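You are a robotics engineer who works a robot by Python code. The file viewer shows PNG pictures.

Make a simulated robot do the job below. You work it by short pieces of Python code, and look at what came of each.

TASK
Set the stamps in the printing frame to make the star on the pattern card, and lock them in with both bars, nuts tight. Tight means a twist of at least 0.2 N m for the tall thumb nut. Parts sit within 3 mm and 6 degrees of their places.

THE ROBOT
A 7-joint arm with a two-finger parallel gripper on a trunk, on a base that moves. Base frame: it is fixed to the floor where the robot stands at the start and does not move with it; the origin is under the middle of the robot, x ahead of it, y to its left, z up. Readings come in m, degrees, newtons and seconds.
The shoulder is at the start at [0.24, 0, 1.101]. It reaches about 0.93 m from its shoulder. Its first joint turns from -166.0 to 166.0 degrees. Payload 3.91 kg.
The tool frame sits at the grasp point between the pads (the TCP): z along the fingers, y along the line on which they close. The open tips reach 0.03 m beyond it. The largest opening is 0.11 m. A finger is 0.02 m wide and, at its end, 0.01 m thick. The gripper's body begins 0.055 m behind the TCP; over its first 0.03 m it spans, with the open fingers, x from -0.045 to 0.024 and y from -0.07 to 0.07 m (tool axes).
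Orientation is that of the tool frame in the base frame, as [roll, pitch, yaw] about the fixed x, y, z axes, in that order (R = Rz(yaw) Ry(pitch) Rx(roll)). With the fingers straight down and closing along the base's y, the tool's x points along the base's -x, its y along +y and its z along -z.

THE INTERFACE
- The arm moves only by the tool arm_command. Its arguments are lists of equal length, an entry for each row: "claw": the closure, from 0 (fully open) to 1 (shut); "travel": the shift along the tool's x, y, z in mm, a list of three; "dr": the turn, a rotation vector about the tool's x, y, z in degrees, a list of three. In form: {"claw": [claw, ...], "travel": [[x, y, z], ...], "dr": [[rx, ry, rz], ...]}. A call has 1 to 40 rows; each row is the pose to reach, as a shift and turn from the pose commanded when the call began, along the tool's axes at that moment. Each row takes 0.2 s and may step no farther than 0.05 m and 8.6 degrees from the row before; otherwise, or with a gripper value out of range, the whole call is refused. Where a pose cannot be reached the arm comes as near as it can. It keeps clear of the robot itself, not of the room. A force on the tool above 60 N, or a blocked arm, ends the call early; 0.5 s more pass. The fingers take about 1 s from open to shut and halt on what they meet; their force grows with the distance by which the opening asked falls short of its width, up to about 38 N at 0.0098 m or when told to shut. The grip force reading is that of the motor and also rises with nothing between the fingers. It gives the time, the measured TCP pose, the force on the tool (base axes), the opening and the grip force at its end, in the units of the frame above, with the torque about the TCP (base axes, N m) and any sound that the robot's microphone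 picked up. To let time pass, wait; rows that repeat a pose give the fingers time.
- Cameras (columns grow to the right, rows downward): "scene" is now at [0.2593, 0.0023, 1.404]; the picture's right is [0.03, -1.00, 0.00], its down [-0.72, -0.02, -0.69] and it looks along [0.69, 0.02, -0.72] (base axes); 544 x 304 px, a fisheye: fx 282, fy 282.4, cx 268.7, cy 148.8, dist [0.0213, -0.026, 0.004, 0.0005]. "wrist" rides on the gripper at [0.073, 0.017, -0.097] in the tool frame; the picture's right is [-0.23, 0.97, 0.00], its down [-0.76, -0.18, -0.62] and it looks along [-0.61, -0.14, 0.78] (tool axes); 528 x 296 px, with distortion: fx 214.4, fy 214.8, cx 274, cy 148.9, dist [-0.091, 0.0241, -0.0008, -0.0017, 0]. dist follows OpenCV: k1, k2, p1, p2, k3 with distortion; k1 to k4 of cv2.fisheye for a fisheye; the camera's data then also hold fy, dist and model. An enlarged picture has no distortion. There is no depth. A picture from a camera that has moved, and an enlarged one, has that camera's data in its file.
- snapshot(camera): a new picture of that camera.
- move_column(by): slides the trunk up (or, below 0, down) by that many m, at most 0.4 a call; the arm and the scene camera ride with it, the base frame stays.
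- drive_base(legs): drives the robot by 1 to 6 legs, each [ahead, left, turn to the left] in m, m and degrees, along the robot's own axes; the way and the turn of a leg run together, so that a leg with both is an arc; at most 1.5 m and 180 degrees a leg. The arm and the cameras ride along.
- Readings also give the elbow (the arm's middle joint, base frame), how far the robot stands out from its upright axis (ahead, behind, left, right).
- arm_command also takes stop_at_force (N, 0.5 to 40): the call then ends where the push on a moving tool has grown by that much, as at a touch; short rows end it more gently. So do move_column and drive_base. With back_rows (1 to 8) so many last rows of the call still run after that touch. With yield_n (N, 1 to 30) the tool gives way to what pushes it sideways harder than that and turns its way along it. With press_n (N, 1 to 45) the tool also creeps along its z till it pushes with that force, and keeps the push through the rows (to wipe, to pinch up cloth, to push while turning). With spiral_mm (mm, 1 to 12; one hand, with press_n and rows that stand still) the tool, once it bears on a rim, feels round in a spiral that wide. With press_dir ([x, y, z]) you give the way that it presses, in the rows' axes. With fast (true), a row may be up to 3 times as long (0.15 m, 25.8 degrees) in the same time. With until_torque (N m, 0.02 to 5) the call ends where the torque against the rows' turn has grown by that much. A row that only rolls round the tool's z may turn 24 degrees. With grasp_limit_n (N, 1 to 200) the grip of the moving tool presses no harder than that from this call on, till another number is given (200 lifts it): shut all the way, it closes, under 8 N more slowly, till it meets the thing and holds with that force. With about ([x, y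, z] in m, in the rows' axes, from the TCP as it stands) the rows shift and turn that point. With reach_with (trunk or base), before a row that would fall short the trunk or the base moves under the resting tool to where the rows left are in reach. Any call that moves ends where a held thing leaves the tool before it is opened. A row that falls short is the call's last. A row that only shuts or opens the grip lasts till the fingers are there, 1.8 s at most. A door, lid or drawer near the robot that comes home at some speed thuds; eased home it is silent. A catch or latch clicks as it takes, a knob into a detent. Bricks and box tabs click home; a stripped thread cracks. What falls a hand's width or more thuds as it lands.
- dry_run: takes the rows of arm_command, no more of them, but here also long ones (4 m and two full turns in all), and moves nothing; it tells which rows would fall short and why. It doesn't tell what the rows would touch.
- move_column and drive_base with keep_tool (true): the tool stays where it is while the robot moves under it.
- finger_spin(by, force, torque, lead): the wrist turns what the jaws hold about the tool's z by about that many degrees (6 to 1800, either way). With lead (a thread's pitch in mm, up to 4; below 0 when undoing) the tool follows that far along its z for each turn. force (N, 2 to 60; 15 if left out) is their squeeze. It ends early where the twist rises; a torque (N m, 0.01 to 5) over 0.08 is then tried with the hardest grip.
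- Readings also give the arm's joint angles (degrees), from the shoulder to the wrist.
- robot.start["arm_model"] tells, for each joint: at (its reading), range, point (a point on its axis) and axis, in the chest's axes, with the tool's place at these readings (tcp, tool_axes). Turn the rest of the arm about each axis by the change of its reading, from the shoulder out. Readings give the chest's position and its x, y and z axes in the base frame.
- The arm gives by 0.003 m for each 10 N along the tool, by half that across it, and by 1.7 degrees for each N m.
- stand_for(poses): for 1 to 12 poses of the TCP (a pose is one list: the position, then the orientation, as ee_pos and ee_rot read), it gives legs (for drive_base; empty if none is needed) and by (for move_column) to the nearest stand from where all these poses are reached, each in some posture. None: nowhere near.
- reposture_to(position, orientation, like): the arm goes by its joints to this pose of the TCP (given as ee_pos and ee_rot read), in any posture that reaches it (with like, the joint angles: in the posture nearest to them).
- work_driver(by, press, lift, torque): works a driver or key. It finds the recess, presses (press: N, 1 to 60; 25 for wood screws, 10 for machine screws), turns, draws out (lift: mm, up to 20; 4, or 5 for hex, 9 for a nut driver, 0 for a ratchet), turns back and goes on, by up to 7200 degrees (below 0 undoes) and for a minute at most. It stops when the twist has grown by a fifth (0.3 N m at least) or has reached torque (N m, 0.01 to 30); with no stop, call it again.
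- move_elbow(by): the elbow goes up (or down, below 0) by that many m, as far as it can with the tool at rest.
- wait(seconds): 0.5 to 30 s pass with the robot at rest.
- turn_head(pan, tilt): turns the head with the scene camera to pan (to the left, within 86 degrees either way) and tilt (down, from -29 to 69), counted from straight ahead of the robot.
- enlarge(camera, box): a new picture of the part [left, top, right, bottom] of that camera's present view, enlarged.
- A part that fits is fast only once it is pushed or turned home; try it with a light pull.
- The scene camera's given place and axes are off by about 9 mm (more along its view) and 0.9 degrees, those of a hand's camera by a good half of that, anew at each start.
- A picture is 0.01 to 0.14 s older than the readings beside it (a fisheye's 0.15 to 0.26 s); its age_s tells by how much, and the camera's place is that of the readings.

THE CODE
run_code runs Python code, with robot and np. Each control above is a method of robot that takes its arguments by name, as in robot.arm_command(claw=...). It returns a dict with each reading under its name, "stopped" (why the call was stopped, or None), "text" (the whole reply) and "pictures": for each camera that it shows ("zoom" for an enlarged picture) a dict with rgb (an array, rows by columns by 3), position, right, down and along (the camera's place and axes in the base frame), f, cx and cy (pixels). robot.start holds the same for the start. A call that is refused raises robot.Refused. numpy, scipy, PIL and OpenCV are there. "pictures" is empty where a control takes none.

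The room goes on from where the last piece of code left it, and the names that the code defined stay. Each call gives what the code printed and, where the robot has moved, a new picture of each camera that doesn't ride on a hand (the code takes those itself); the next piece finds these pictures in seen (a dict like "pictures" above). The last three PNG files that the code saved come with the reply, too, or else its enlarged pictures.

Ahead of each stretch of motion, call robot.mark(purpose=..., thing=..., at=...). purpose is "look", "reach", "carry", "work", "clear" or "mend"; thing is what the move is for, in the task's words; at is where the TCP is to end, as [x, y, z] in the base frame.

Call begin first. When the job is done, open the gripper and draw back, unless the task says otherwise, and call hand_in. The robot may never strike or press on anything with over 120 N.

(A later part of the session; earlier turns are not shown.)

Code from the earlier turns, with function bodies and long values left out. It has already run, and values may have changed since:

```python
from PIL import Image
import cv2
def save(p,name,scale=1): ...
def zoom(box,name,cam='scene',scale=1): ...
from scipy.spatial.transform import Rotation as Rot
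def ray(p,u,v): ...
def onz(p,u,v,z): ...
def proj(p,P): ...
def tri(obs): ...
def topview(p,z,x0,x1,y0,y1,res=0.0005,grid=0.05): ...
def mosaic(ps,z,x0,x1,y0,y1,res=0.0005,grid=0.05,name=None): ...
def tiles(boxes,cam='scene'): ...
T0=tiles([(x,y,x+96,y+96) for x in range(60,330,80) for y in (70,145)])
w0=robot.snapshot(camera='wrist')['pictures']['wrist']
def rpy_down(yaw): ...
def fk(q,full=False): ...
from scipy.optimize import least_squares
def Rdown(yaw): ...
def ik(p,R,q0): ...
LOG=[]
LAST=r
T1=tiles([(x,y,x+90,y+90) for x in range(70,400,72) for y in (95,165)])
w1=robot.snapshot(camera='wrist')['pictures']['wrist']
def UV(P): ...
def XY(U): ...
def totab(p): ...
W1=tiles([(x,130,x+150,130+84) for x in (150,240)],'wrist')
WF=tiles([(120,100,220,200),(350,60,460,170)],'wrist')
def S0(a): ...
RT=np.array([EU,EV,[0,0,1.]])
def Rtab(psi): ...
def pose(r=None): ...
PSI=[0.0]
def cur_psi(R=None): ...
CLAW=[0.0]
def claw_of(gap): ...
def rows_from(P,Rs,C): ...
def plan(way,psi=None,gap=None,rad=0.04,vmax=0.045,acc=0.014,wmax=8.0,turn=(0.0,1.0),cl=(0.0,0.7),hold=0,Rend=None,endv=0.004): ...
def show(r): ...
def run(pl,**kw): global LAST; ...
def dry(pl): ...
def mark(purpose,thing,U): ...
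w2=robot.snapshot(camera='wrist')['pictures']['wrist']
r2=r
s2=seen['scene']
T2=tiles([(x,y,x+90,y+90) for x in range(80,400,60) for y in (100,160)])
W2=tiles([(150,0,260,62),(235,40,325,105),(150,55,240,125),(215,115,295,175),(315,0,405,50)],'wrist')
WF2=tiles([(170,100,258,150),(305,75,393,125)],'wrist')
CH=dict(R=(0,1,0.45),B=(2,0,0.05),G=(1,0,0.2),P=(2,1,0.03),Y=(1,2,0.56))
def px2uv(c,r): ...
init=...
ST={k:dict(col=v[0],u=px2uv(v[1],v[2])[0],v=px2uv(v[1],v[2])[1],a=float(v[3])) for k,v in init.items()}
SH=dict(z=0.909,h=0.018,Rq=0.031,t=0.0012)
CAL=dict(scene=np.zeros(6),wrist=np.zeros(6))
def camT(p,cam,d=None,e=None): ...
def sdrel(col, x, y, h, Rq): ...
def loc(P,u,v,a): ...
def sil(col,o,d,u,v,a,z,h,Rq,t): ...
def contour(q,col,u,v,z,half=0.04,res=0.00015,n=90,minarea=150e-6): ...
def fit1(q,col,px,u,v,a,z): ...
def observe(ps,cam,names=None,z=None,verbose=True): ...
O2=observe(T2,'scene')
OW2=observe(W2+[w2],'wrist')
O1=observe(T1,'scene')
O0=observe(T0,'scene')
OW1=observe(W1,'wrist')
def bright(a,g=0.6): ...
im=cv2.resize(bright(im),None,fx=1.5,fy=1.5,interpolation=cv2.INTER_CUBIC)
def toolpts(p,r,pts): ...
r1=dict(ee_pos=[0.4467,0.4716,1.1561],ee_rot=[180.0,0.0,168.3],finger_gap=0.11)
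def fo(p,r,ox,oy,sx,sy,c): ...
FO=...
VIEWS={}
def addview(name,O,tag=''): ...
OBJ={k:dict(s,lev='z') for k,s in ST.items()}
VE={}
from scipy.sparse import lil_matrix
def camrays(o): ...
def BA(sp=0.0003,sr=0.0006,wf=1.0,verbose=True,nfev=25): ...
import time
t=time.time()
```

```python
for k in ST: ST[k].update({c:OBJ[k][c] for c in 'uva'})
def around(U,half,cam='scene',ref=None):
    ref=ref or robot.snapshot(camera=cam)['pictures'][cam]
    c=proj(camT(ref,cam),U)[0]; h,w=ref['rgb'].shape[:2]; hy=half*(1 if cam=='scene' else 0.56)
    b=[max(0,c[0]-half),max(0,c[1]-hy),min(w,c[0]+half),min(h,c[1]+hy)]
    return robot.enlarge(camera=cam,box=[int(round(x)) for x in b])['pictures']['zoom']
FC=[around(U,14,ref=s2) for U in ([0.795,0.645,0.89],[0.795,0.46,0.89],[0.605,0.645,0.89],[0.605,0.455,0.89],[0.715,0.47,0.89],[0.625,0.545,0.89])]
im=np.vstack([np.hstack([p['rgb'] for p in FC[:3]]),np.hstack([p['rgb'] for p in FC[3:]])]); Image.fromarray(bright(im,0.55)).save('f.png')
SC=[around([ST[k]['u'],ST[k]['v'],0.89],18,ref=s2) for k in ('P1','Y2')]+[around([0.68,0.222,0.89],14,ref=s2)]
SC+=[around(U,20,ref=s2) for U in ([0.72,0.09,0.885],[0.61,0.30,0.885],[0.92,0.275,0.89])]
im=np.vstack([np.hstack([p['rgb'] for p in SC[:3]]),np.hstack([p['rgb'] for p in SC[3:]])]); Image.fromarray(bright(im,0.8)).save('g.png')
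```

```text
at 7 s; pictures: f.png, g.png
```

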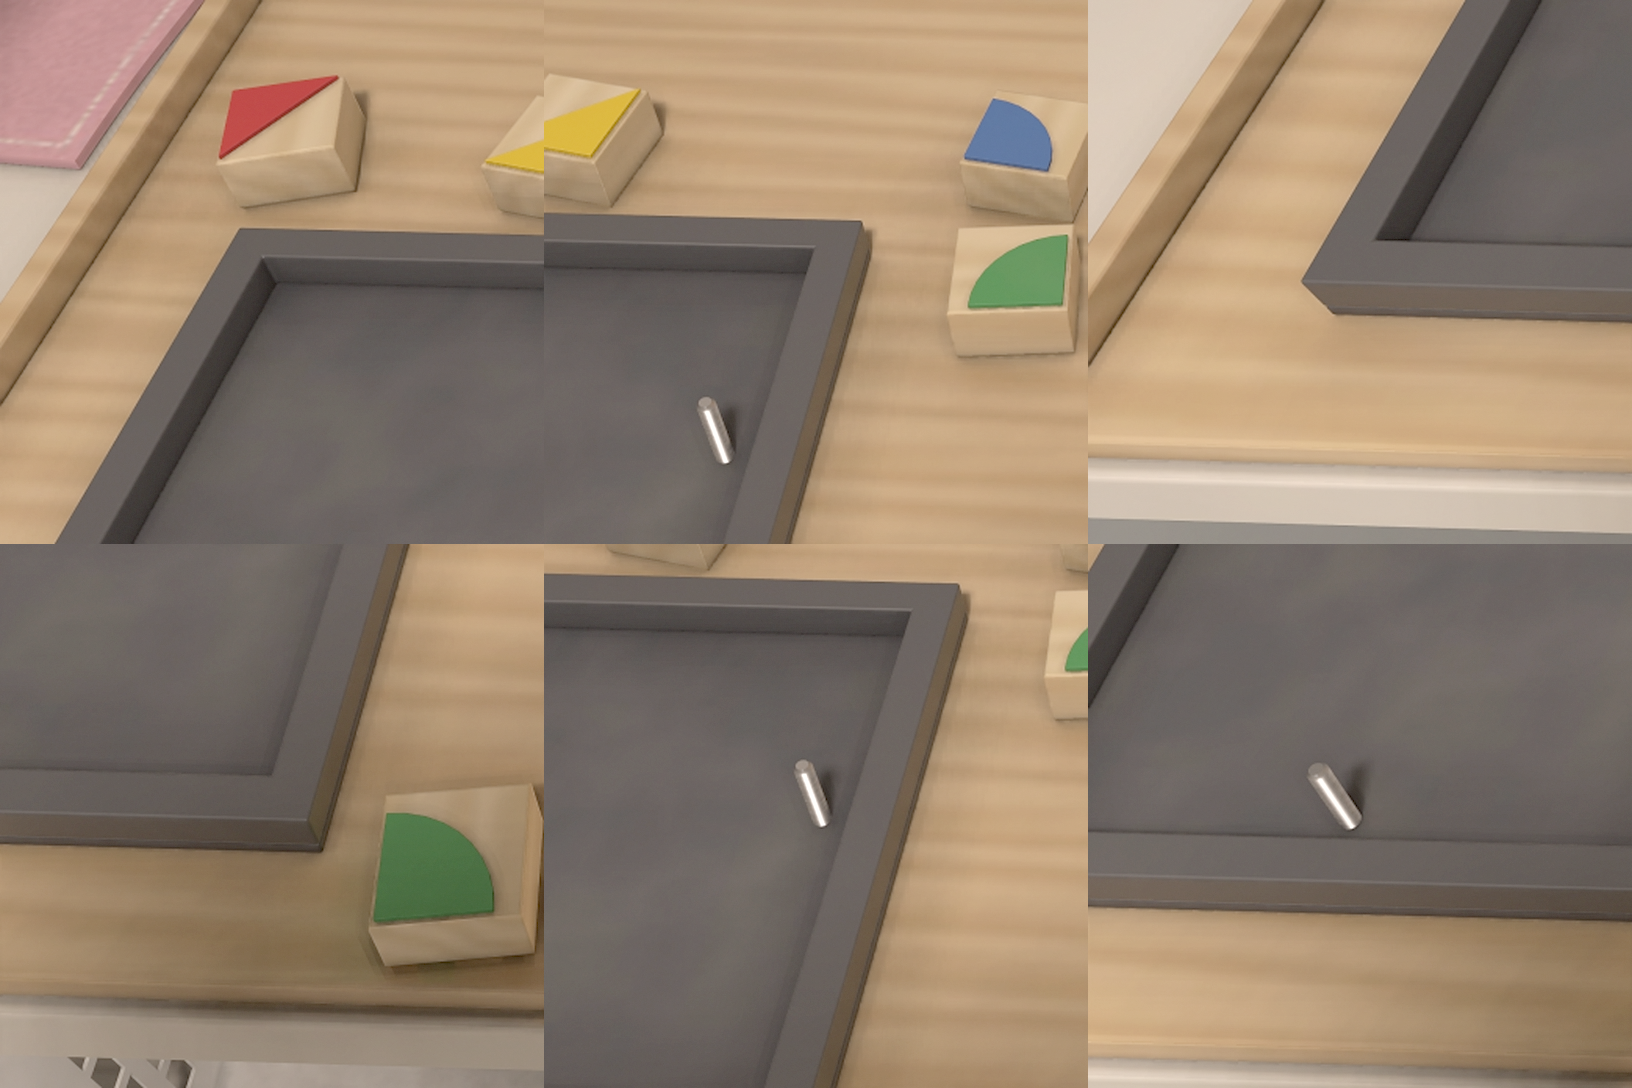

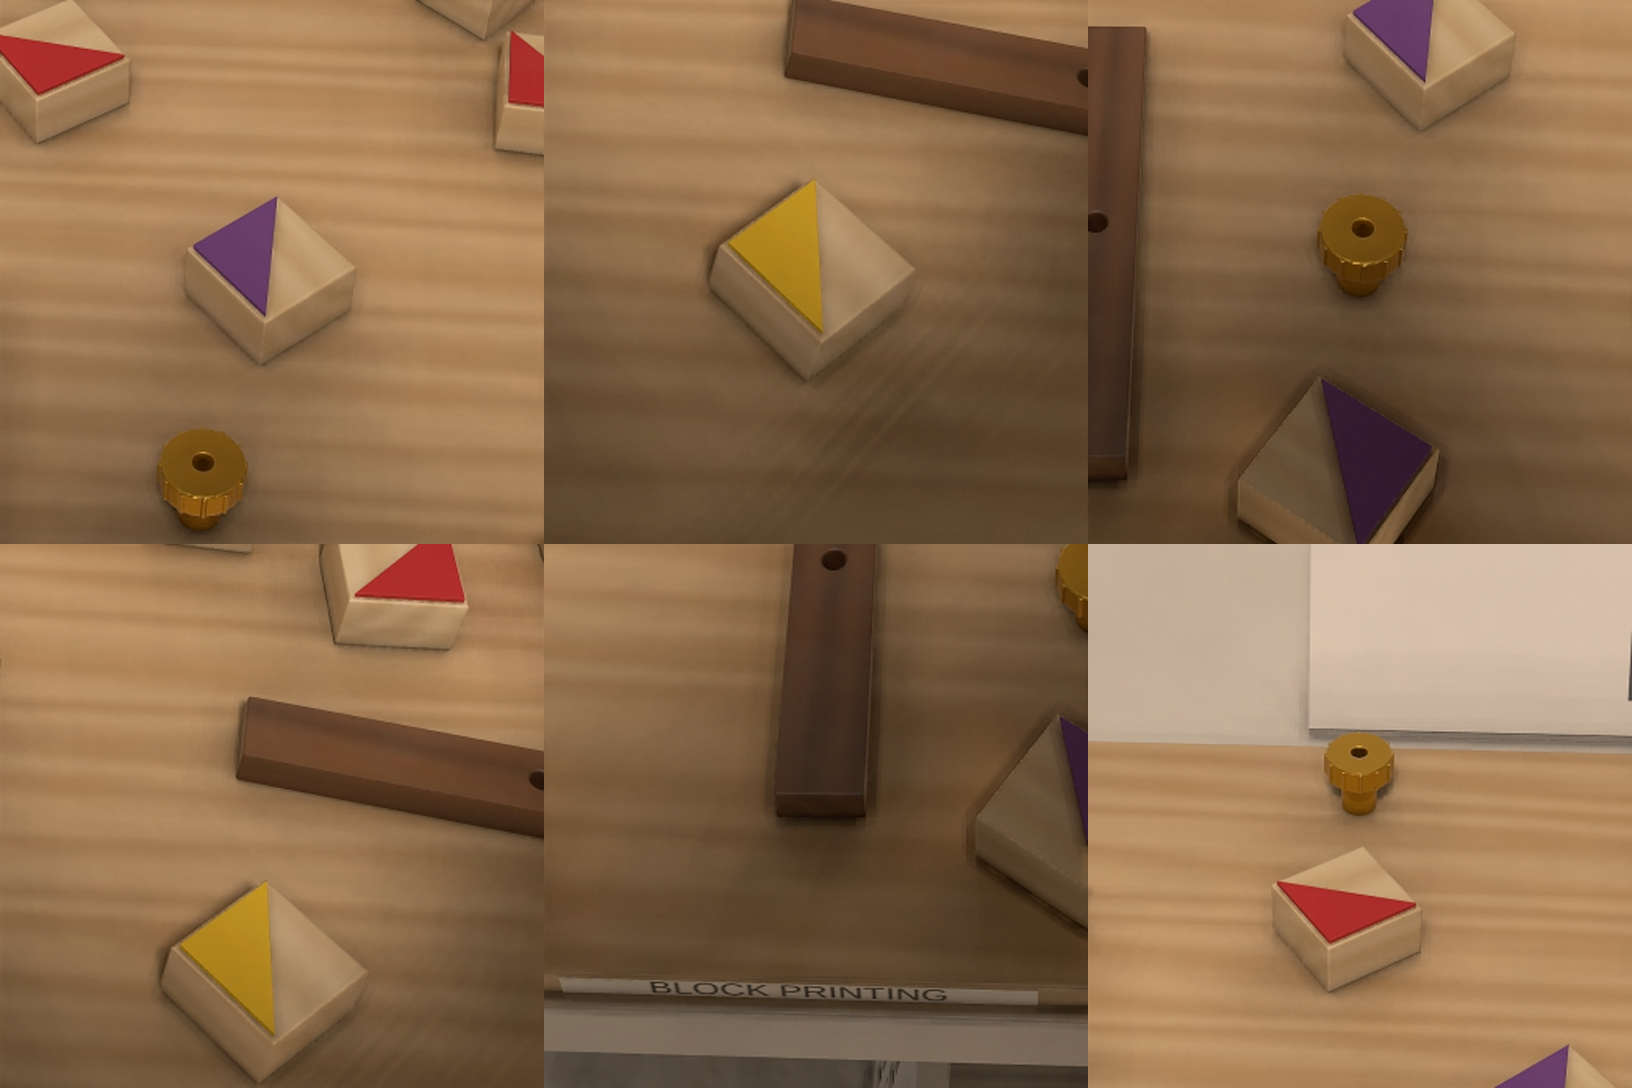

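```python
def C(p,view='s2',cam='scene'): return camT(p,cam,None,VE.get(view))
def pz(p,c,z,view='s2',cam='scene'): return onz(C(p,view,cam),c[0]%544,c[1]%544,z)
def vert(p,top,bot,ztop=None,zbot=None,view='s2'):
    f=(lambda z:(pz(p,top,ztop,view)-pz(p,bot,z[0],view))[:2]) if ztop is not None else (lambda z:(pz(p,top,z[0],view)-pz(p,bot,zbot,view))[:2])
    s=least_squares(f,[0.88]); return s.x[0],np.abs(s.fun).max()
zw=SH['z']-SH['t']
print('stamp bottom',vert(SC[0],(266,319),(262,365),ztop=zw),vert(SC[5],(1331,944),(1331,992),ztop=zw),vert(SC[1],(824,339),(808,380),ztop=zw),vert(FC[1],(1066,308),(1073,351),ztop=zw))
c=[pz(SC[0],x,zw) for x in [(266,319),(356,268),(279,197),(187,250)]]; print([np.linalg.norm(c[i]-c[i-1]) for i in range(4)])
ZT=0.8725
print('wall top',vert(FC[2],(1303,282),(1333,313),zbot=ZT),vert(FC[3],(309,821),(322,851),zbot=ZT))
ZW=0.8905
print('floor',vert(FC[0],(262,256),(276,283),ztop=ZW),vert(FC[1],(815,248),(806,273),ztop=ZW))
for nm,p,c in [('oTL',0,(240,228)),('iTL',0,(262,256)),('oTR',1,(861,221)),('iTR',1,(815,248)),('oBL',2,(1303,282)),('iBL',2,(1375,240)),('oBR',3,(309,821)),('iBR',3,(272,774))]: print(nm,pz(FC[p],c,ZW))
ZF=0.8765
print('studs',vert(FC[1],(707,403),(725,457),zbot=ZF),pz(FC[1],(725,457),ZF),vert(FC[5],(1318,771),(1352,821),zbot=ZF),pz(FC[5],(1352,821),ZF))
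print('bar',vert(SC[4],(866,793),(865,817),zbot=ZT),vert(SC[3],(242,750),(236,777),zbot=ZT),pz(SC[4],(776,793),0.885),pz(SC[4],(867,793),0.885))
```

```text
stamp bottom (np.float64(0.8729309284179587), np.float64(0.0004239334121414473)) (np.float64(0.8722669505072825), np.float64(0.00018080258031100138)) (np.float64(0.873818936338298), np.float64(3.0137975674304762e-05)) (np.float64(0.8747372570210525), np.float64(3.215245344856399e-06))
[np.float64(0.03797021757866114), np.float64(0.03776809348404677), np.float64(0.03910265828570892), np.float64(0.04003725294372762)]
wall top (np.float64(0.8895704745938348), np.float64(0.00017929242626490982)) (np.float64(0.8892064014185436), np.float64(0.0002461341076738788))
floor (np.float64(0.8770350861955777), np.float64(0.00025535717256708335)) (np.float64(0.8799232158798282), np.float64(0.0047251923002415985))
oTL [0.8134 0.6644 0.8905]
iTL [0.8005 0.651  0.8905]
oTR [0.8177 0.4501 0.8905]
iTR [0.804  0.463  0.8905]
oBL [0.599  0.6598 0.8905]
iBL [0.6129 0.6468 0.8905]
oBR [0.6032 0.4452 0.8905]
iBR [0.6171 0.4597 0.8905]
studs (np.float64(0.9037194058982724), np.float64(0.0005402557526095753)) [0.7234 0.4753 0.8765] (np.float64(0.9033626074848148), np.float64(1.0904272882417132e-06)) [0.6283 0.5539 0.8765]
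bar (np.float64(0.8860207824824446), np.float64(0.0007233866736133798)) (np.float64(0.8863743330266629), np.float64(0.0006580908732199131)) [0.6153 0.3119 0.885 ] [0.6166 0.2863 0.885 ]
at 7 s; pictures: none, as the robot has not moved
```

```python
s=ST['B2']; zg=SH['z']-SH['t']-0.008+0.03
tgt=[s['u'],s['v'],zg]
mark('reach','blue stamp',tgt)
pl=plan([[s['u'],s['v'],zg+0.04],tgt],psi=s['a']-45,gap=0.056,turn=(0,0.6),vmax=0.03,acc=0.01)
r=run(pl); r3=r
w3=robot.snapshot(camera='wrist')['pictures']['wrist']; save(w3,'w.png',2)
W3=tiles([(190,70,370,200)],'wrist'); save(W3[0],'w2.png',2)
```

```text
t 9.4 uvz [0.9129 0.02   0.9175] psi -37.60 tilt [-0.06 -0.08] F [ 0.8 -0.5 -0.2] T [0.0, 0.0, -0.01] gap 0.0564 grip 0.0 q [53.5, 92.2, -89.2, 64.6, -88.5, 91.6, -130.9] elb [ 0.555 -0.017  1.114] stop: None
   >> joints allow a turn about the tool's z of: [300.0, -40.0]
at 9 s; pictures: scene, w.png, w2.png
```

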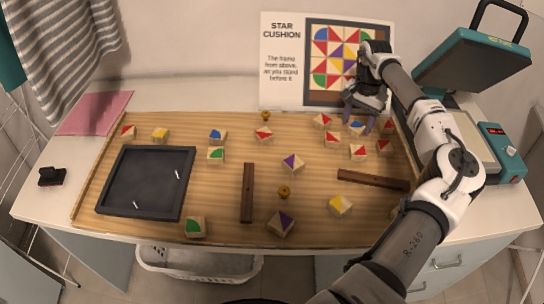

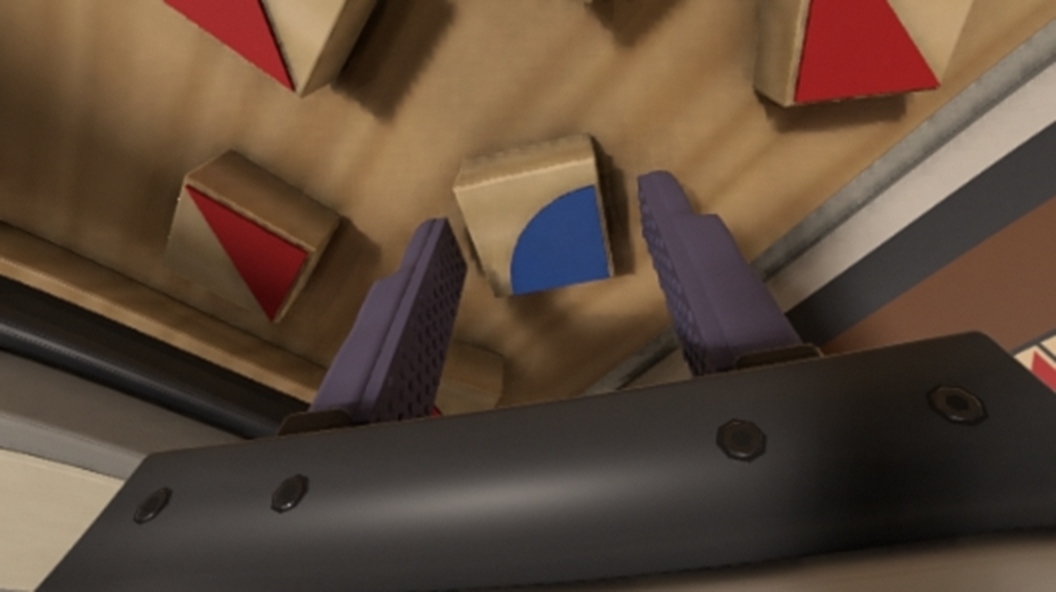

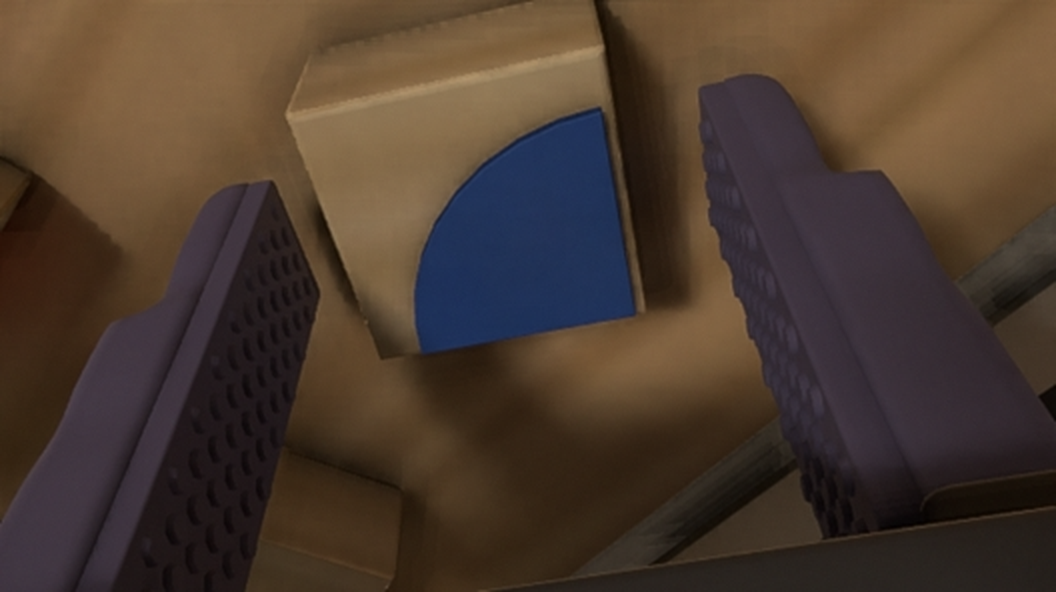

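```python
W3+=tiles([(70,70,180,170),(380,0,490,62),(75,0,175,56)],'wrist')
OW3=observe(W3,'wrist'); addview('w3',OW3)
FO+=[dict(p=W3[0],r=r3,sx=1,sy=-1,px=(272/2-.25,180/2-.25)),dict(p=W3[0],r=r3,sx=-1,sy=-1,px=(320/2-.25,292/2-.25)),dict(p=W3[0],r=r3,sx=1,sy=1,px=(699/2-.25,87/2-.25))]
BA()
for k in ST: ST[k].update({c:OBJ[k][c] for c in 'uva'})
print(ST['B2'])
for w,r in ((w1,r1),(w2,r2),(w3,r3)):
    p0,R0=pose(r); print(R0.T@(RT@w['position']-p0),R0.T@RT@w['along'],R0.T@RT@w['right'])
rs=robot.snapshot(camera='wrist'); print(rs.keys(), rs['text'])
```

```text
R3 [  0.9338   0.1139 -87.2889   0.039    1.    ] area 581
R6 [ 0.8406 -0.0505 44.7706  0.0872  1.    ] area 722
B2 [0.9109 0.017  7.6021 0.0669 1.    ] area 780
cost 410.44075022927854 n 4485 it 5
scene [ -3.94  -1.99 -16.85   7.07   0.12   0.97] [0.68 1.01 0.74 0.74 0.72 1.22]
wrist [-0.43  1.88 -2.05  0.72  1.82 13.42] [1.34 1.19 1.13 0.22 0.27 0.98]
{'z': (np.float64(897.5), np.float64(0.93)), 'zf': (np.float64(913.0), np.float64(10.0)), 'h': (np.float64(18.49), np.float64(0.36)), 'Rq': (np.float64(31.11), np.float64(0.06)), 't': (np.float64(0.92), np.float64(0.05)), 'd': (np.float64(0.18), np.float64(0.5)), 'fw': (np.float64(9.66), np.float64(0.14)), 'fe': (np.float64(1.15), np.float64(0.31))}
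s0 [-0.38  0.1   0.25  0.19  0.36 -0.1 ]
s1 [ 0.15 -0.2  -0.5  -0.47 -0.04  0.31]
s2 [ 0.3   0.32  0.41  0.28 -0.22 -0.12]
w1 [-0.05 -0.44  0.12  0.06  0.08  0.21]
w2 [-0.31  0.54  0.12 -0.31 -0.71 -0.29]
w3 [ 0.57 -0.23 -0.01  0.32  0.61  0.09]
finger res [ 0.6  0.6  0.1  1.2  0.3  1.9 -0.1  1.2 -2.2  2.  -2.7  0.8 -1.8  2.2
 -0.7  0.   2.  -3.8  1.7 -3.2  2.5 -3.6]
{'col': 'B', 'u': np.float64(0.911187029159217), 'v': np.float64(0.0182167811695201), 'a': np.float64(7.356404229969267)}
[ 0.0733  0.0166 -0.0973] [-0.6064 -0.1411  0.7825] [-0.2263  0.9741  0.0004]
[ 0.0734  0.0174 -0.0968] [-0.6076 -0.1415  0.7816] [-0.2277  0.9738 -0.0006]
[ 0.0722  0.0157 -0.0982] [-0.6068 -0.1419  0.7819] [-0.2273  0.9738  0.0003]
dict_keys(['stopped', 'text', 'taken', 'pictures']) taken
at 9 s; pictures: 082_zoom.png, 083_zoom.png, 084_zoom.png
```

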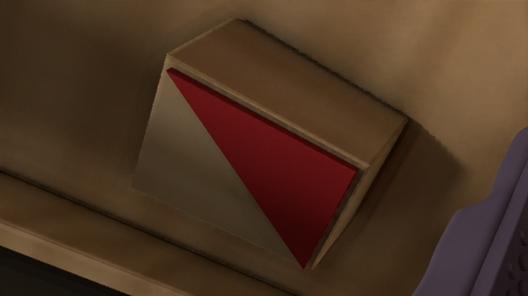

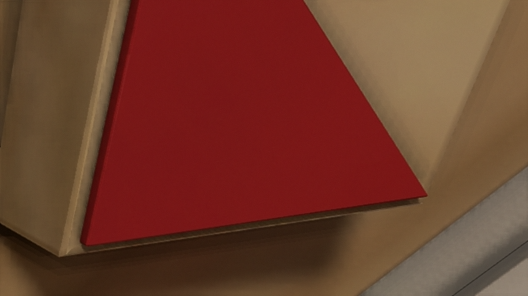

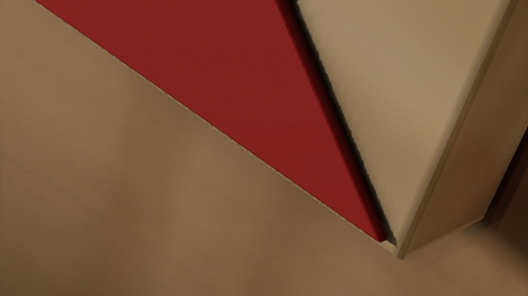

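```python
for p in [w3]+W3+[rs['pictures']['wrist']]: print(p['position'],p['along'],p['right'])
r=robot.wait(seconds=0.5); show(r)
p=robot.snapshot(camera='wrist')['pictures']['wrist']; print(p['position'],p['along'],p['right'])
def fkpose(r):
    p,R=fk(np.array(r['joint angles'])); A=np.array(r['chest axes']).T
    return UV(np.array(r['chest position'])+A@p)
for x in (r2,r3,r): print(fkpose(x),pose(x)[0],x['chest position'],x['robot x, y, heading'])
w00=w0; p0,R0=pose(robot.start); print(R0.T@(RT@w0['position']-p0),R0.T@RT@w0['along'],R0.T@RT@w0['right'])
```

```text
[ 0.8624 -0.1049  1.0157] [ 0.2842 -0.555  -0.7817] [ 0.8889  0.4581 -0.002 ]
[ 0.8624 -0.1049  1.0157] [ 0.2842 -0.555  -0.7817] [ 0.8889  0.4581 -0.002 ]
[ 0.8624 -0.1049  1.0157] [ 0.2842 -0.555  -0.7817] [ 0.8889  0.4581 -0.002 ]
[ 0.8624 -0.1049  1.0157] [ 0.2842 -0.555  -0.7817] [ 0.8889  0.4581 -0.002 ]
[ 0.8624 -0.1049  1.0157] [ 0.2842 -0.555  -0.7817] [ 0.8889  0.4581 -0.002 ]
[ 0.8624 -0.1049  1.0157] [ 0.2842 -0.555  -0.7817] [ 0.8889  0.4581 -0.002 ]
t 9.9 uvz [0.9129 0.02   0.9175] psi -37.60 tilt [-0.06 -0.08] F [-0.8  0.2 -0.5] T [-0.04, 0.01, 0.0] gap 0.0564 grip 0.1 q [53.5, 92.2, -89.2, 64.6, -88.5, 91.7, -130.9] elb [ 0.555 -0.017  1.114] stop: None
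   >> mean force: [0.12, 0.09, 0.05]
[ 0.8624 -0.1049  1.0157] [ 0.2842 -0.5549 -0.7818] [ 0.8889  0.4581 -0.002 ]
[0.9002 0.0281 1.0195] [0.8999 0.0281 1.0196] [0.2571, 0.2002, 1.0989] [0.1209, 0.2293, -11.8]
[0.9136 0.0194 0.9197] [0.9129 0.02   0.9175] [0.2571, 0.2003, 1.0989] [0.1209, 0.2293, -11.8]
[0.9132 0.0193 0.9197] [0.9129 0.02   0.9175] [0.2571, 0.2003, 1.0989] [0.1209, 0.2293, -11.8]
[ 0.0725  0.0166 -0.0958] [-0.6069 -0.1414  0.7821] [-0.2274  0.9738 -0.0003]
at 10 s; pictures: scene
```

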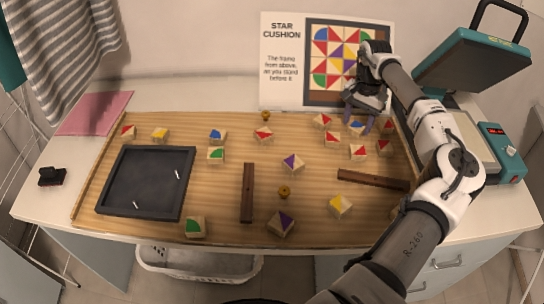

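```python
MP=np.array([0.07285,0.0166,-0.0970]); al=np.array([-0.6069,-0.1415,0.7820]); ri=np.array([-0.2272,0.9738,0.0]); al/=np.linalg.norm(al); ri-=al*(ri@al); ri/=np.linalg.norm(ri)
MR=np.stack([ri,np.cross(al,ri),al],1)
def campose(p,e=None):
    q=camT(p,'wrist',np.zeros(6),e); M=np.stack([q['right'],q['down'],q['along']],1); R=M@MR.T
    return q['position']-R@MP,R
def as_reading(p,gap):
    P,R=campose(p); return dict(ee_pos=XY(P),ee_rot=Rot.from_matrix(RT.T@R).as_euler('xyz',degrees=True),finger_gap=gap)
for f in FO: f['r']=as_reading(f['p'],f['r']['finger_gap'])
BA()
for w in (w1,w2,w3): print(campose(w)[0],cur_psi(campose(w)[1]),np.degrees(campose(w)[1][:2,2]))
for k in ST: ST[k].update({c:OBJ[k][c] for c in 'uva'})
print(ST['B2'])
```

```text
cost 330.85651578161935 n 4485 it 1
scene [ -3.98  -2.04 -16.9    7.29   0.31   1.34] [0.68 1.01 0.74 0.74 0.72 1.22]
wrist [-0.34  1.62 -2.43  0.78  1.73 13.91] [1.34 1.19 1.13 0.21 0.27 0.97]
{'z': (np.float64(897.07), np.float64(0.92)), 'zf': (np.float64(913.0), np.float64(10.0)), 'h': (np.float64(18.49), np.float64(0.36)), 'Rq': (np.float64(31.11), np.float64(0.06)), 't': (np.float64(0.93), np.float64(0.05)), 'd': (np.float64(0.18), np.float64(0.5)), 'fw': (np.float64(9.72), np.float64(0.14)), 'fe': (np.float64(0.79), np.float64(0.31))}
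s0 [-0.39  0.1   0.25  0.18  0.34 -0.1 ]
s1 [ 0.15 -0.21 -0.5  -0.46 -0.03  0.3 ]
s2 [ 0.3   0.33  0.4   0.29 -0.21 -0.12]
w1 [-0.1  -0.39  0.05  0.03  0.04  0.2 ]
w2 [-0.29  0.48  0.08 -0.28 -0.68 -0.29]
w3 [ 0.62 -0.26 -0.06  0.31  0.62  0.1 ]
finger res [-0.1 -0.5 -0.1  0.7  0.1  0.3 -0.3  0.5  0.1 -0.2 -0.4 -0.6 -0.2  0.2
  0.8 -1.2  0.1 -0.4  0.1  0.6 -0.5  0.2]
[0.3384 0.5542 1.1563] 0.3533451276375653 [-0.049  -0.0128]
[0.9001 0.0291 1.0195] -43.126888217634054 [-0.0982  0.1186]
[0.9128 0.0189 0.9187] -37.608206230948426 [-0.0755 -0.0957]
{'col': 'B', 'u': np.float64(0.9113328080546188), 'v': np.float64(0.01806422059909047), 'a': np.float64(7.363256867404094)}
at 10 s; pictures: none, as the robot has not moved
```

```python
def here(p,e=None):
    """best estimate of the TCP pose: mean of the reading and of the wrist camera's data"""
    P,R=campose(p); P2,R2=pose()
    return (P+P2)/2, R@Rot.from_rotvec(Rot.from_matrix(R.T@R2).as_rotvec()/2).as_matrix()
def step(d,n=1,gap=None,dpsi=0.0,hold=0):
    """small relative move in table axes"""
    p0,R0=pose(); c=CLAW[0] if gap is None else claw_of(gap)
    f=[(i+1)/n for i in range(n)]+[1.0]*hold
    return dict(P=[p0+np.array(d)*x for x in f],Rs=[Rot.from_euler('z',dpsi*x,degrees=True).as_matrix()@R0 for x in f],C=[c]*len(f),psi=PSI[0]+dpsi)
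mark('reach','blue stamp',[0.9113,0.0181,0.9187])
r=run(step([-0.0013,-0.0011,0],gap=0.032,hold=1))
def inhand(p,col,a0,zt=0.021,show_=None):
    """pose of the held stamp's relief in the tool frame: x,y,z (m) and key-corner angle seen from above, relative to psi"""
    P,R=campose(p); q=camT(p,'wrist')
    # virtual frame: tool at origin, psi=0
    A=Rtab(0)@R.T; qq=dict(q,position=A@(q['position']-P),right=A@q['right'],down=A@q['down'],along=A@q['along'])
    px,frac,area=contour(qq,col,0,0,-zt,half=0.035,res=0.0001,n=150); d=ray(qq,px[:,0],px[:,1]); o=qq['position']
    F=lambda x:sil(col,o,d,x[0]*1e-3,x[1]*1e-3,x[2],-x[3]*1e-3,SH['h'],SH['Rq'],SH['t'])*1e3
    s=least_squares(F,[0,0,a0,zt*1e3],loss='soft_l1',f_scale=0.5); s=least_squares(F,s.x,loss='cauchy',f_scale=0.15)
    s2=least_squares(lambda x:F(np.r_[x,zt*1e3]),s.x[:3],loss='cauchy',f_scale=0.15)
    print('in hand (du,dv,angle,depth) free z',s.x.round(2),'res',np.median(np.abs(s.fun)).round(3),(np.abs(s.fun)<0.4).mean().round(2),'| fixed z',s2.x.round(2))
    return s.x
HB=[205,62,345,160]
w4=robot.enlarge(camera='wrist',box=HB)['pictures']['zoom']; save(w4,'w.png',2)
ih=inhand(w4,'B',45); print('before closing'); inhand(W3[0],'B',45)
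```

```text
t 10.6 uvz [0.912  0.0183 0.9187] psi -37.60 tilt [-0.06 -0.08] F [-0.2 -0.1 -0.6] T [0.0, -0.02, 0.03] gap 0.0387 grip 25.2 q [54.0, 92.2, -89.2, 65.2, -88.4, 91.6, -130.8] elb [ 0.552 -0.018  1.112] stop: None
   >> joints allow a turn about the tool's z of: [300.0, -40.0]
in hand (du,dv,angle,depth) free z [ 0.12  0.01 45.24 21.33] res 0.04 0.99 | fixed z [-0.07  0.03 45.26]
before closing
in hand (du,dv,angle,depth) free z [-0.68 -2.22 45.05 21.44] res 0.048 1.0 | fixed z [-0.93 -2.18 45.08]
at 11 s; pictures: scene, w.png
```

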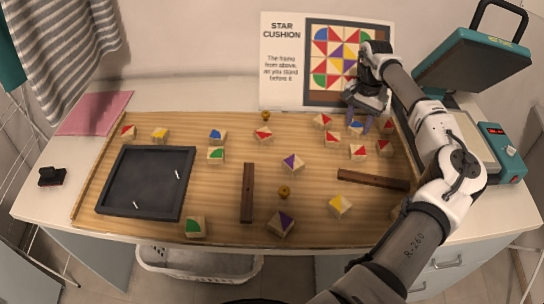

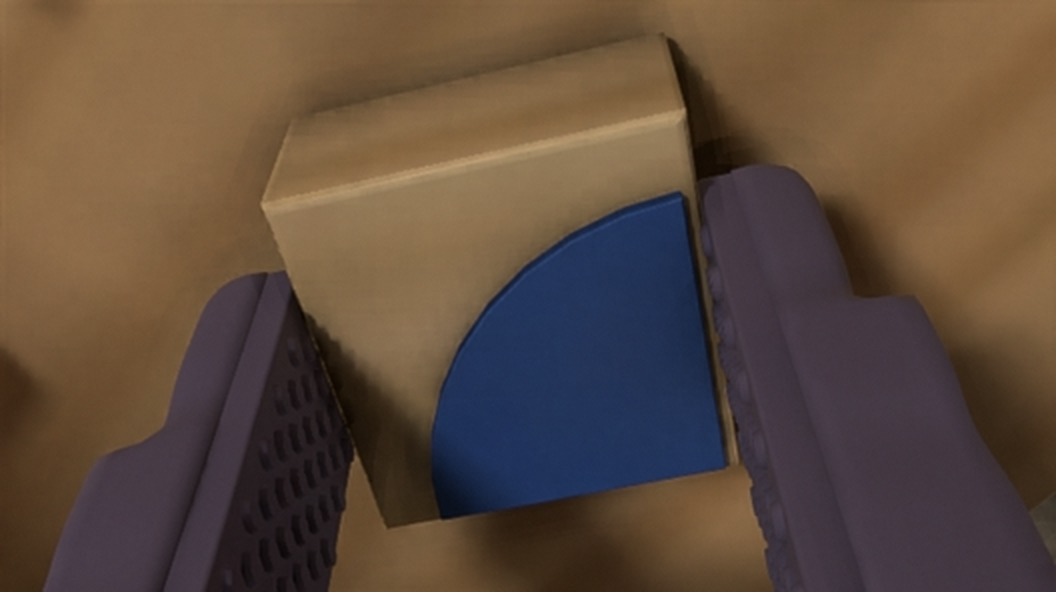

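```python
ZW=0.889
cs=np.array([pz(FC[p],c,ZW) for p,c in [(0,(262,256)),(1,(815,248)),(3,(272,774)),(2,(1375,240))]]); print(cs)
FR=dict(u=cs[0,0],v=cs[0,1],phi=1.2)
def fr(a,b,z=0.0):
    """a mm from the far wall, b mm from the left wall -> table axes"""
    c,s=np.cos(np.radians(FR['phi'])),np.sin(np.radians(FR['phi']))
    return np.array([FR['u']-(c*a-s*b)*1e-3,FR['v']-(s*a+c*b)*1e-3,z])
def unfr(P):
    c,s=np.cos(np.radians(FR['phi'])),np.sin(np.radians(FR['phi'])); du,dv=FR['u']-P[0],FR['v']-P[1]
    return np.array([c*du+s*dv,-s*du+c*dv])*1e3
print([unfr(c) for c in cs])
p0,_=pose(); tgt=fr(23.5,23.5,0.942)
pl=plan([[p0[0],p0[1],0.98],[tgt[0],tgt[1],0.98],tgt],psi=-178.8,rad=0.05,turn=(0.06,0.93)); dry(pl)
mark('carry','blue stamp',tgt)
r=run(pl)
w5=robot.snapshot(camera='wrist')['pictures']['wrist']; save(w5,'w.png',2)
w5z=robot.enlarge(camera='wrist',box=HB)['pictures']['zoom']; save(w5z,'w2.png',2); ih=inhand(w5z,'B',45)
```

```text
[[0.801  0.6519 0.889 ]
 [0.8045 0.4634 0.889 ]
 [0.6171 0.4601 0.889 ]
 [0.6129 0.6477 0.889 ]]
[array([0., 0.]), array([  0.5127, 188.5003]), array([187.9036, 187.8715]), array([188.1945,   0.2369])]
23 rows: every row is in reach
t 15.6 uvz [0.7754 0.6293 0.9422] psi -178.40 tilt [ 0.1 -0.1] F [-0.4  0.1 -0.3] T [-0.02, 0.02, 0.02] gap 0.039 grip 24.9 q [0.0, 101.7, -97.3, 78.2, -77.1, 85.5, 75.8] elb [0.663 0.285 1.168] stop: None
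   >> joints allow a turn about the tool's z of: [100.0, -240.0]
in hand (du,dv,angle,depth) free z [ 0.23 -0.05 45.28 21.42] res 0.058 0.99 | fixed z [-0.04  0.02 45.3 ]
at 16 s; pictures: scene, w.png, w2.png
```

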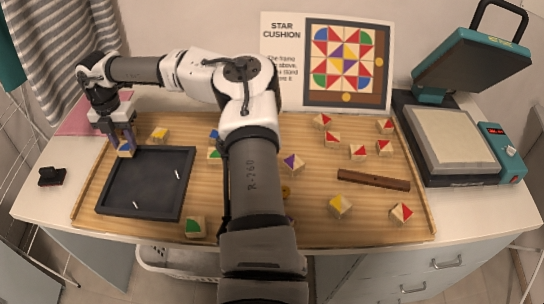

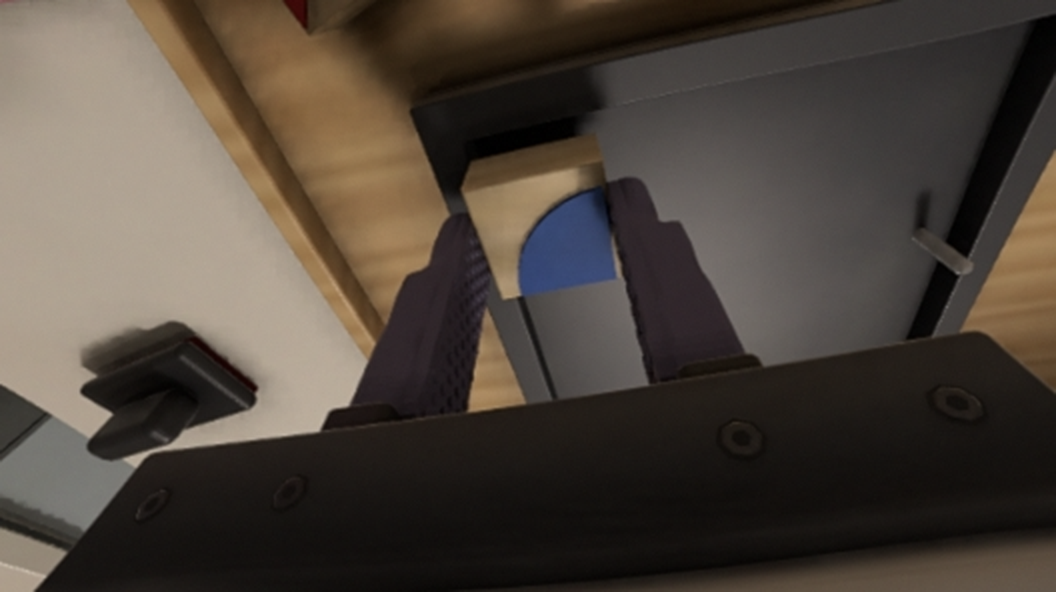

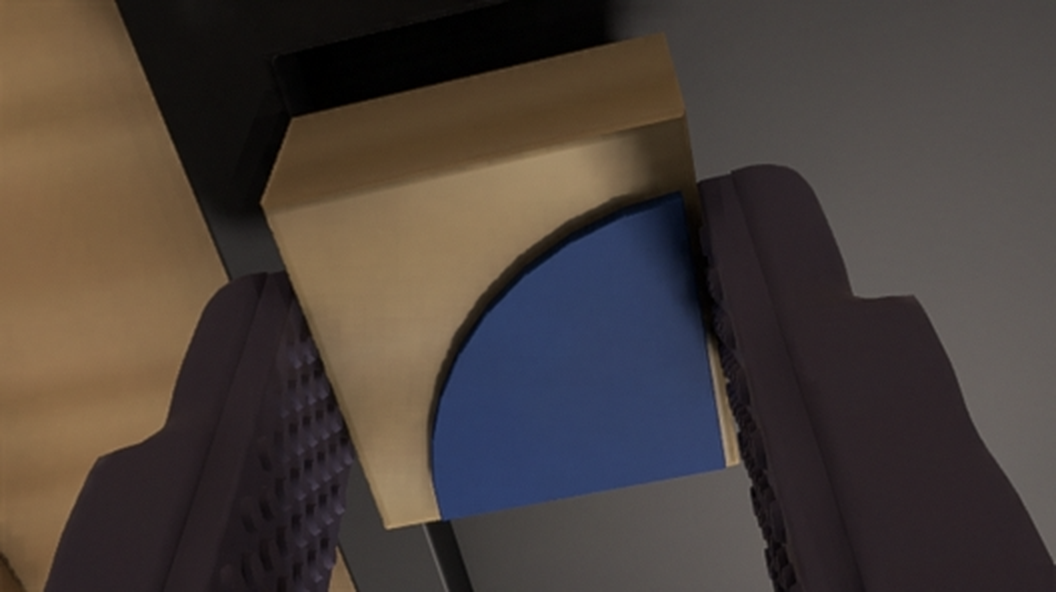

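```python
def line3(im,q,A,B,col=(0,255,0),sc=1):
    P=np.linspace(A,B,30); ok=((P-q['position'])@q['along'])>0.02
    uv=proj(q,P[ok]); uv=(uv+0.5)*sc-0.5
    cv2.polylines(im,[np.round(np.clip(uv,-5000,5000)*16).astype(np.int32)],False,col,1,cv2.LINE_AA,4)
def overlay(p,cam,name=None,sc=2,g=0.55,extra=(),e=None):
    q=camT(p,cam,None,e); im=cv2.resize(bright(p['rgb'],g),None,fx=sc,fy=sc,interpolation=cv2.INTER_CUBIC)
    for lo,hi,z in ((0,188,ZW),(-13.3,201.3,ZW)):
        c=[fr(lo,lo,z),fr(lo,hi,z),fr(hi,hi,z),fr(hi,lo,z)]
        for i in range(4): line3(im,q,c[i-1],c[i],sc=sc)
    for a,b in STUD.values(): line3(im,q,fr(a,b,ZF),fr(a,b,0.903),(255,0,255),sc)
    for A,B in extra: line3(im,q,A,B,(0,255,255),sc)
    if name: Image.fromarray(im).save(name)
    return im
STUD=dict(R=tuple(unfr(pz(FC[1],(725,457),ZF))),N=tuple(unfr(pz(FC[5],(1352,821),ZF)))); print(STUD)
W5=tiles([(190,20,350,110),(200,110,360,200),(410,0,528,66),(420,85,520,150)],'wrist')
ims=[overlay(p,'wrist',sc=1.5) for p in W5]
Image.fromarray(np.vstack([np.hstack(ims[:2]),np.hstack(ims[2:])])).save('o.png')
s5=seen['scene']; zs5=around(pose()[0]-[0,0,0.03],25,ref=s5); overlay(zs5,'scene','o2.png',g=0.8)
P,R=here(w5); print(P,unfr(P),cur_psi(R))
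q=camT(zs5,'scene'); px,_,_=contour(q,'B',P[0],P[1],P[2]-0.0214); print(fit1(q,'B',px,P[0],P[1],-134,P[2]-0.0214))
```

```text
{'R': (np.float64(82.18006546281335), np.float64(175.05922934931382)), 'N': (np.float64(175.55777440010723), np.float64(94.59283080008493))}
[0.7761 0.6293 0.9424] [25.4429 22.0753] -178.48641887030678
(np.float64(0.7810314337306123), np.float64(0.6329695391091538), np.float64(-132.8096775901006), np.float64(0.20266763239234176), np.float64(0.8333333333333334))
at 16 s; pictures: o.png, o2.png
```

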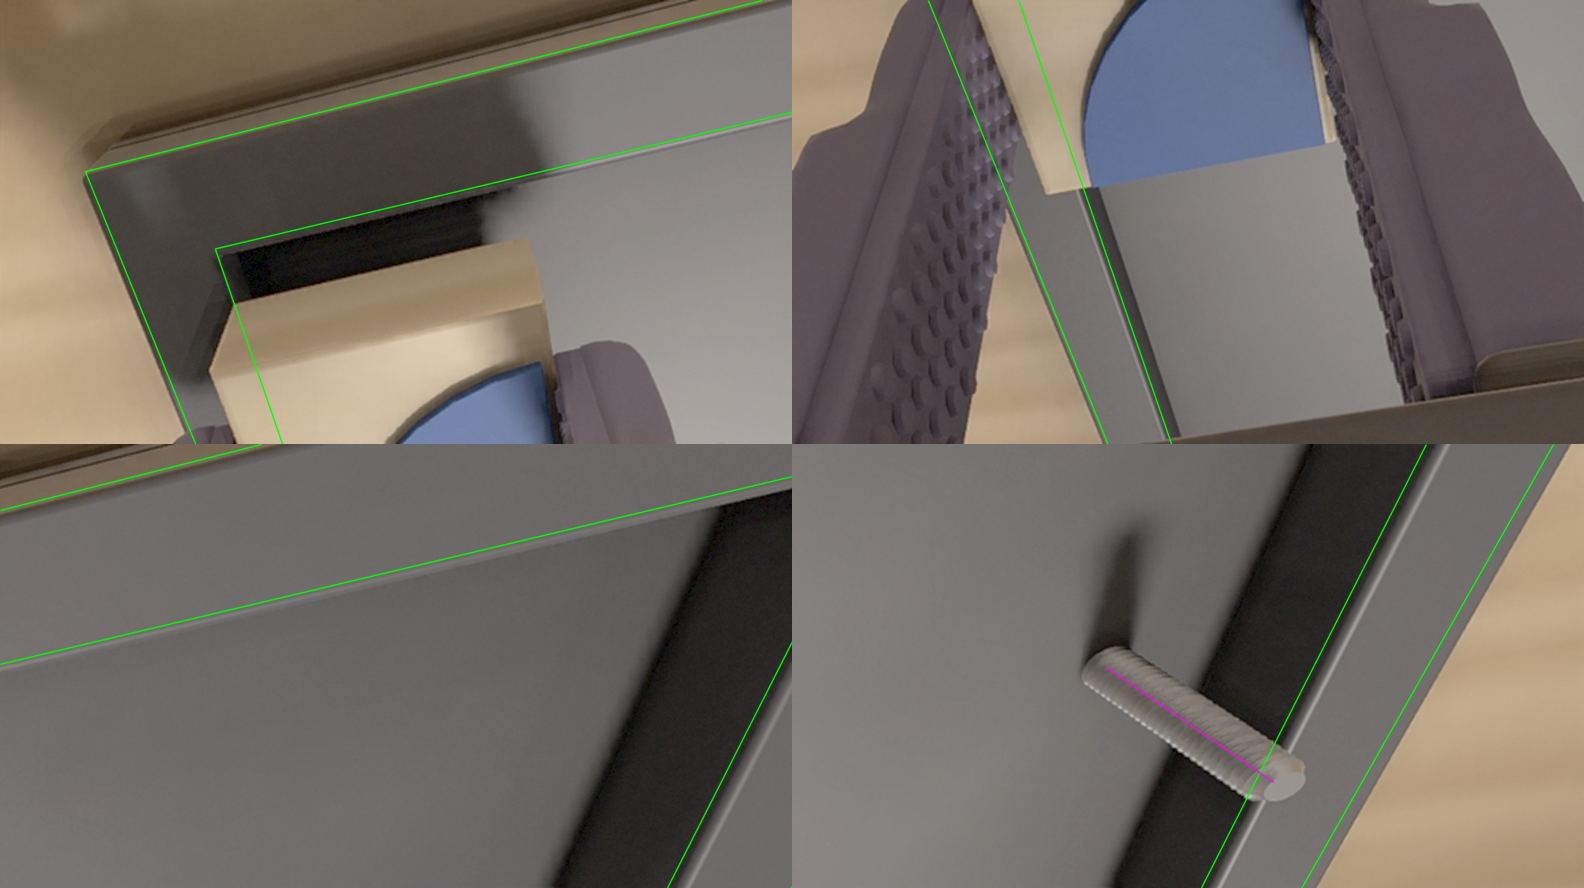

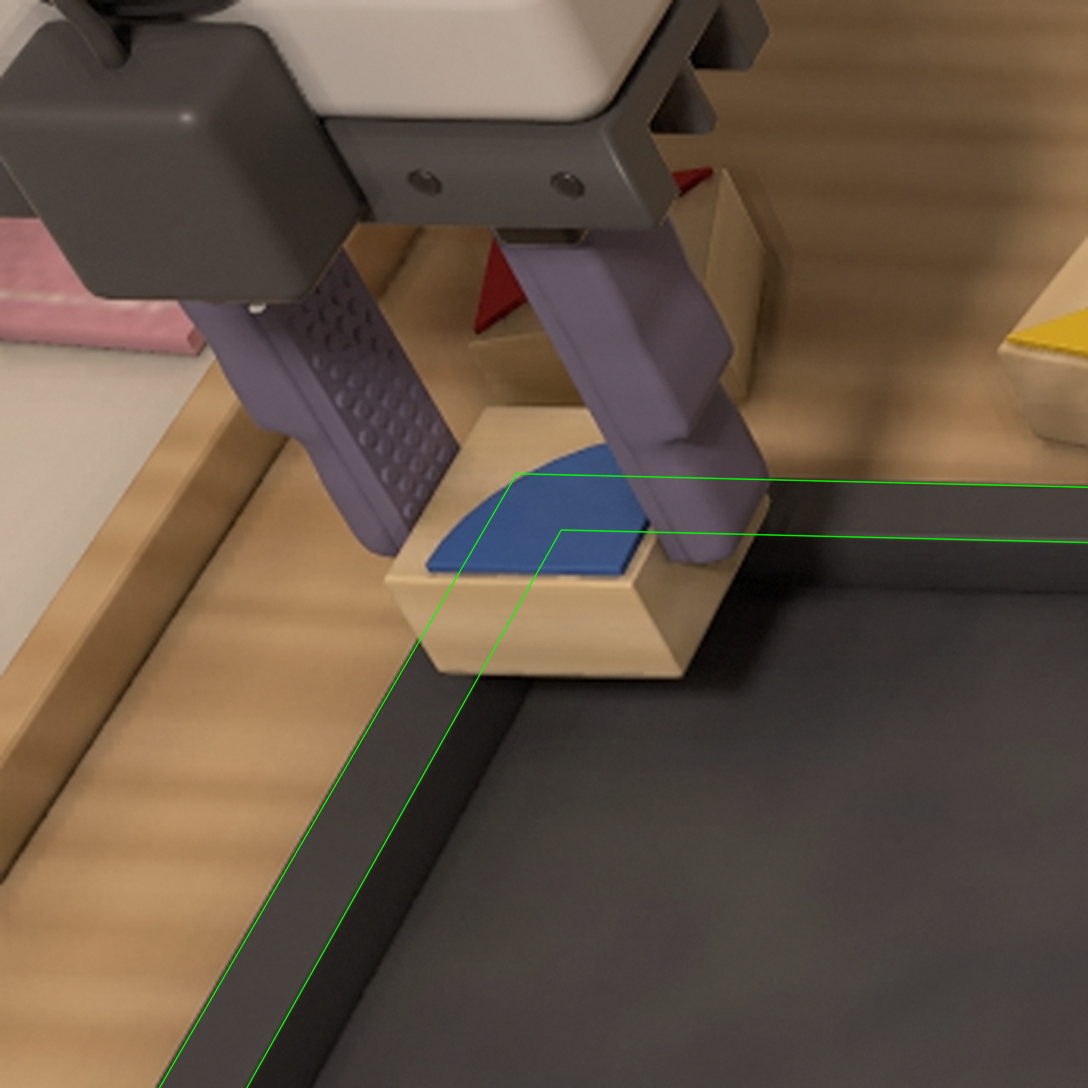

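```python
def boxlines(c,a,ztop,H=0.024,hw=0.02):
    k=[np.array([c[0]+hw*np.sqrt(2)*np.cos(np.radians(a+90*i)),c[1]+hw*np.sqrt(2)*np.sin(np.radians(a+90*i)),ztop]) for i in range(4)]
    d=np.array([0,0,H]); return [(k[i-1],k[i]) for i in range(4)]+[(k[i-1]-d,k[i]-d) for i in range(4)]+[(k[i],k[i]-d) for i in range(4)]
ex=boxlines(P,cur_psi(R)+45,P[2]-0.0223)
for k in ('R1','Y1'): ex+=boxlines([ST[k]['u'],ST[k]['v']],ST[k]['a'],SH['z']-SH['t'])
overlay(zs5,'scene','o2.png',g=0.8,extra=ex); overlay(w5z,'wrist','o.png',g=0.8,extra=ex[:12],sc=2.5)
print(s5['position'],s2['position'],s5['along'],s2['along'],LAST['chest position'],LAST['chest axes'])
```

```text
[0.3743 0.1787 1.4023] [0.3742 0.1786 1.4022] [ 0.6828 -0.1236 -0.7201] [ 0.6829 -0.1235 -0.72  ] [0.2572, 0.2003, 1.099] [[0.9793, -0.2026, -0.0001], [0.2026, 0.9793, 0.0], [0.0001, 0.0, 1.0]]
at 16 s; pictures: o2.png, o.png
```

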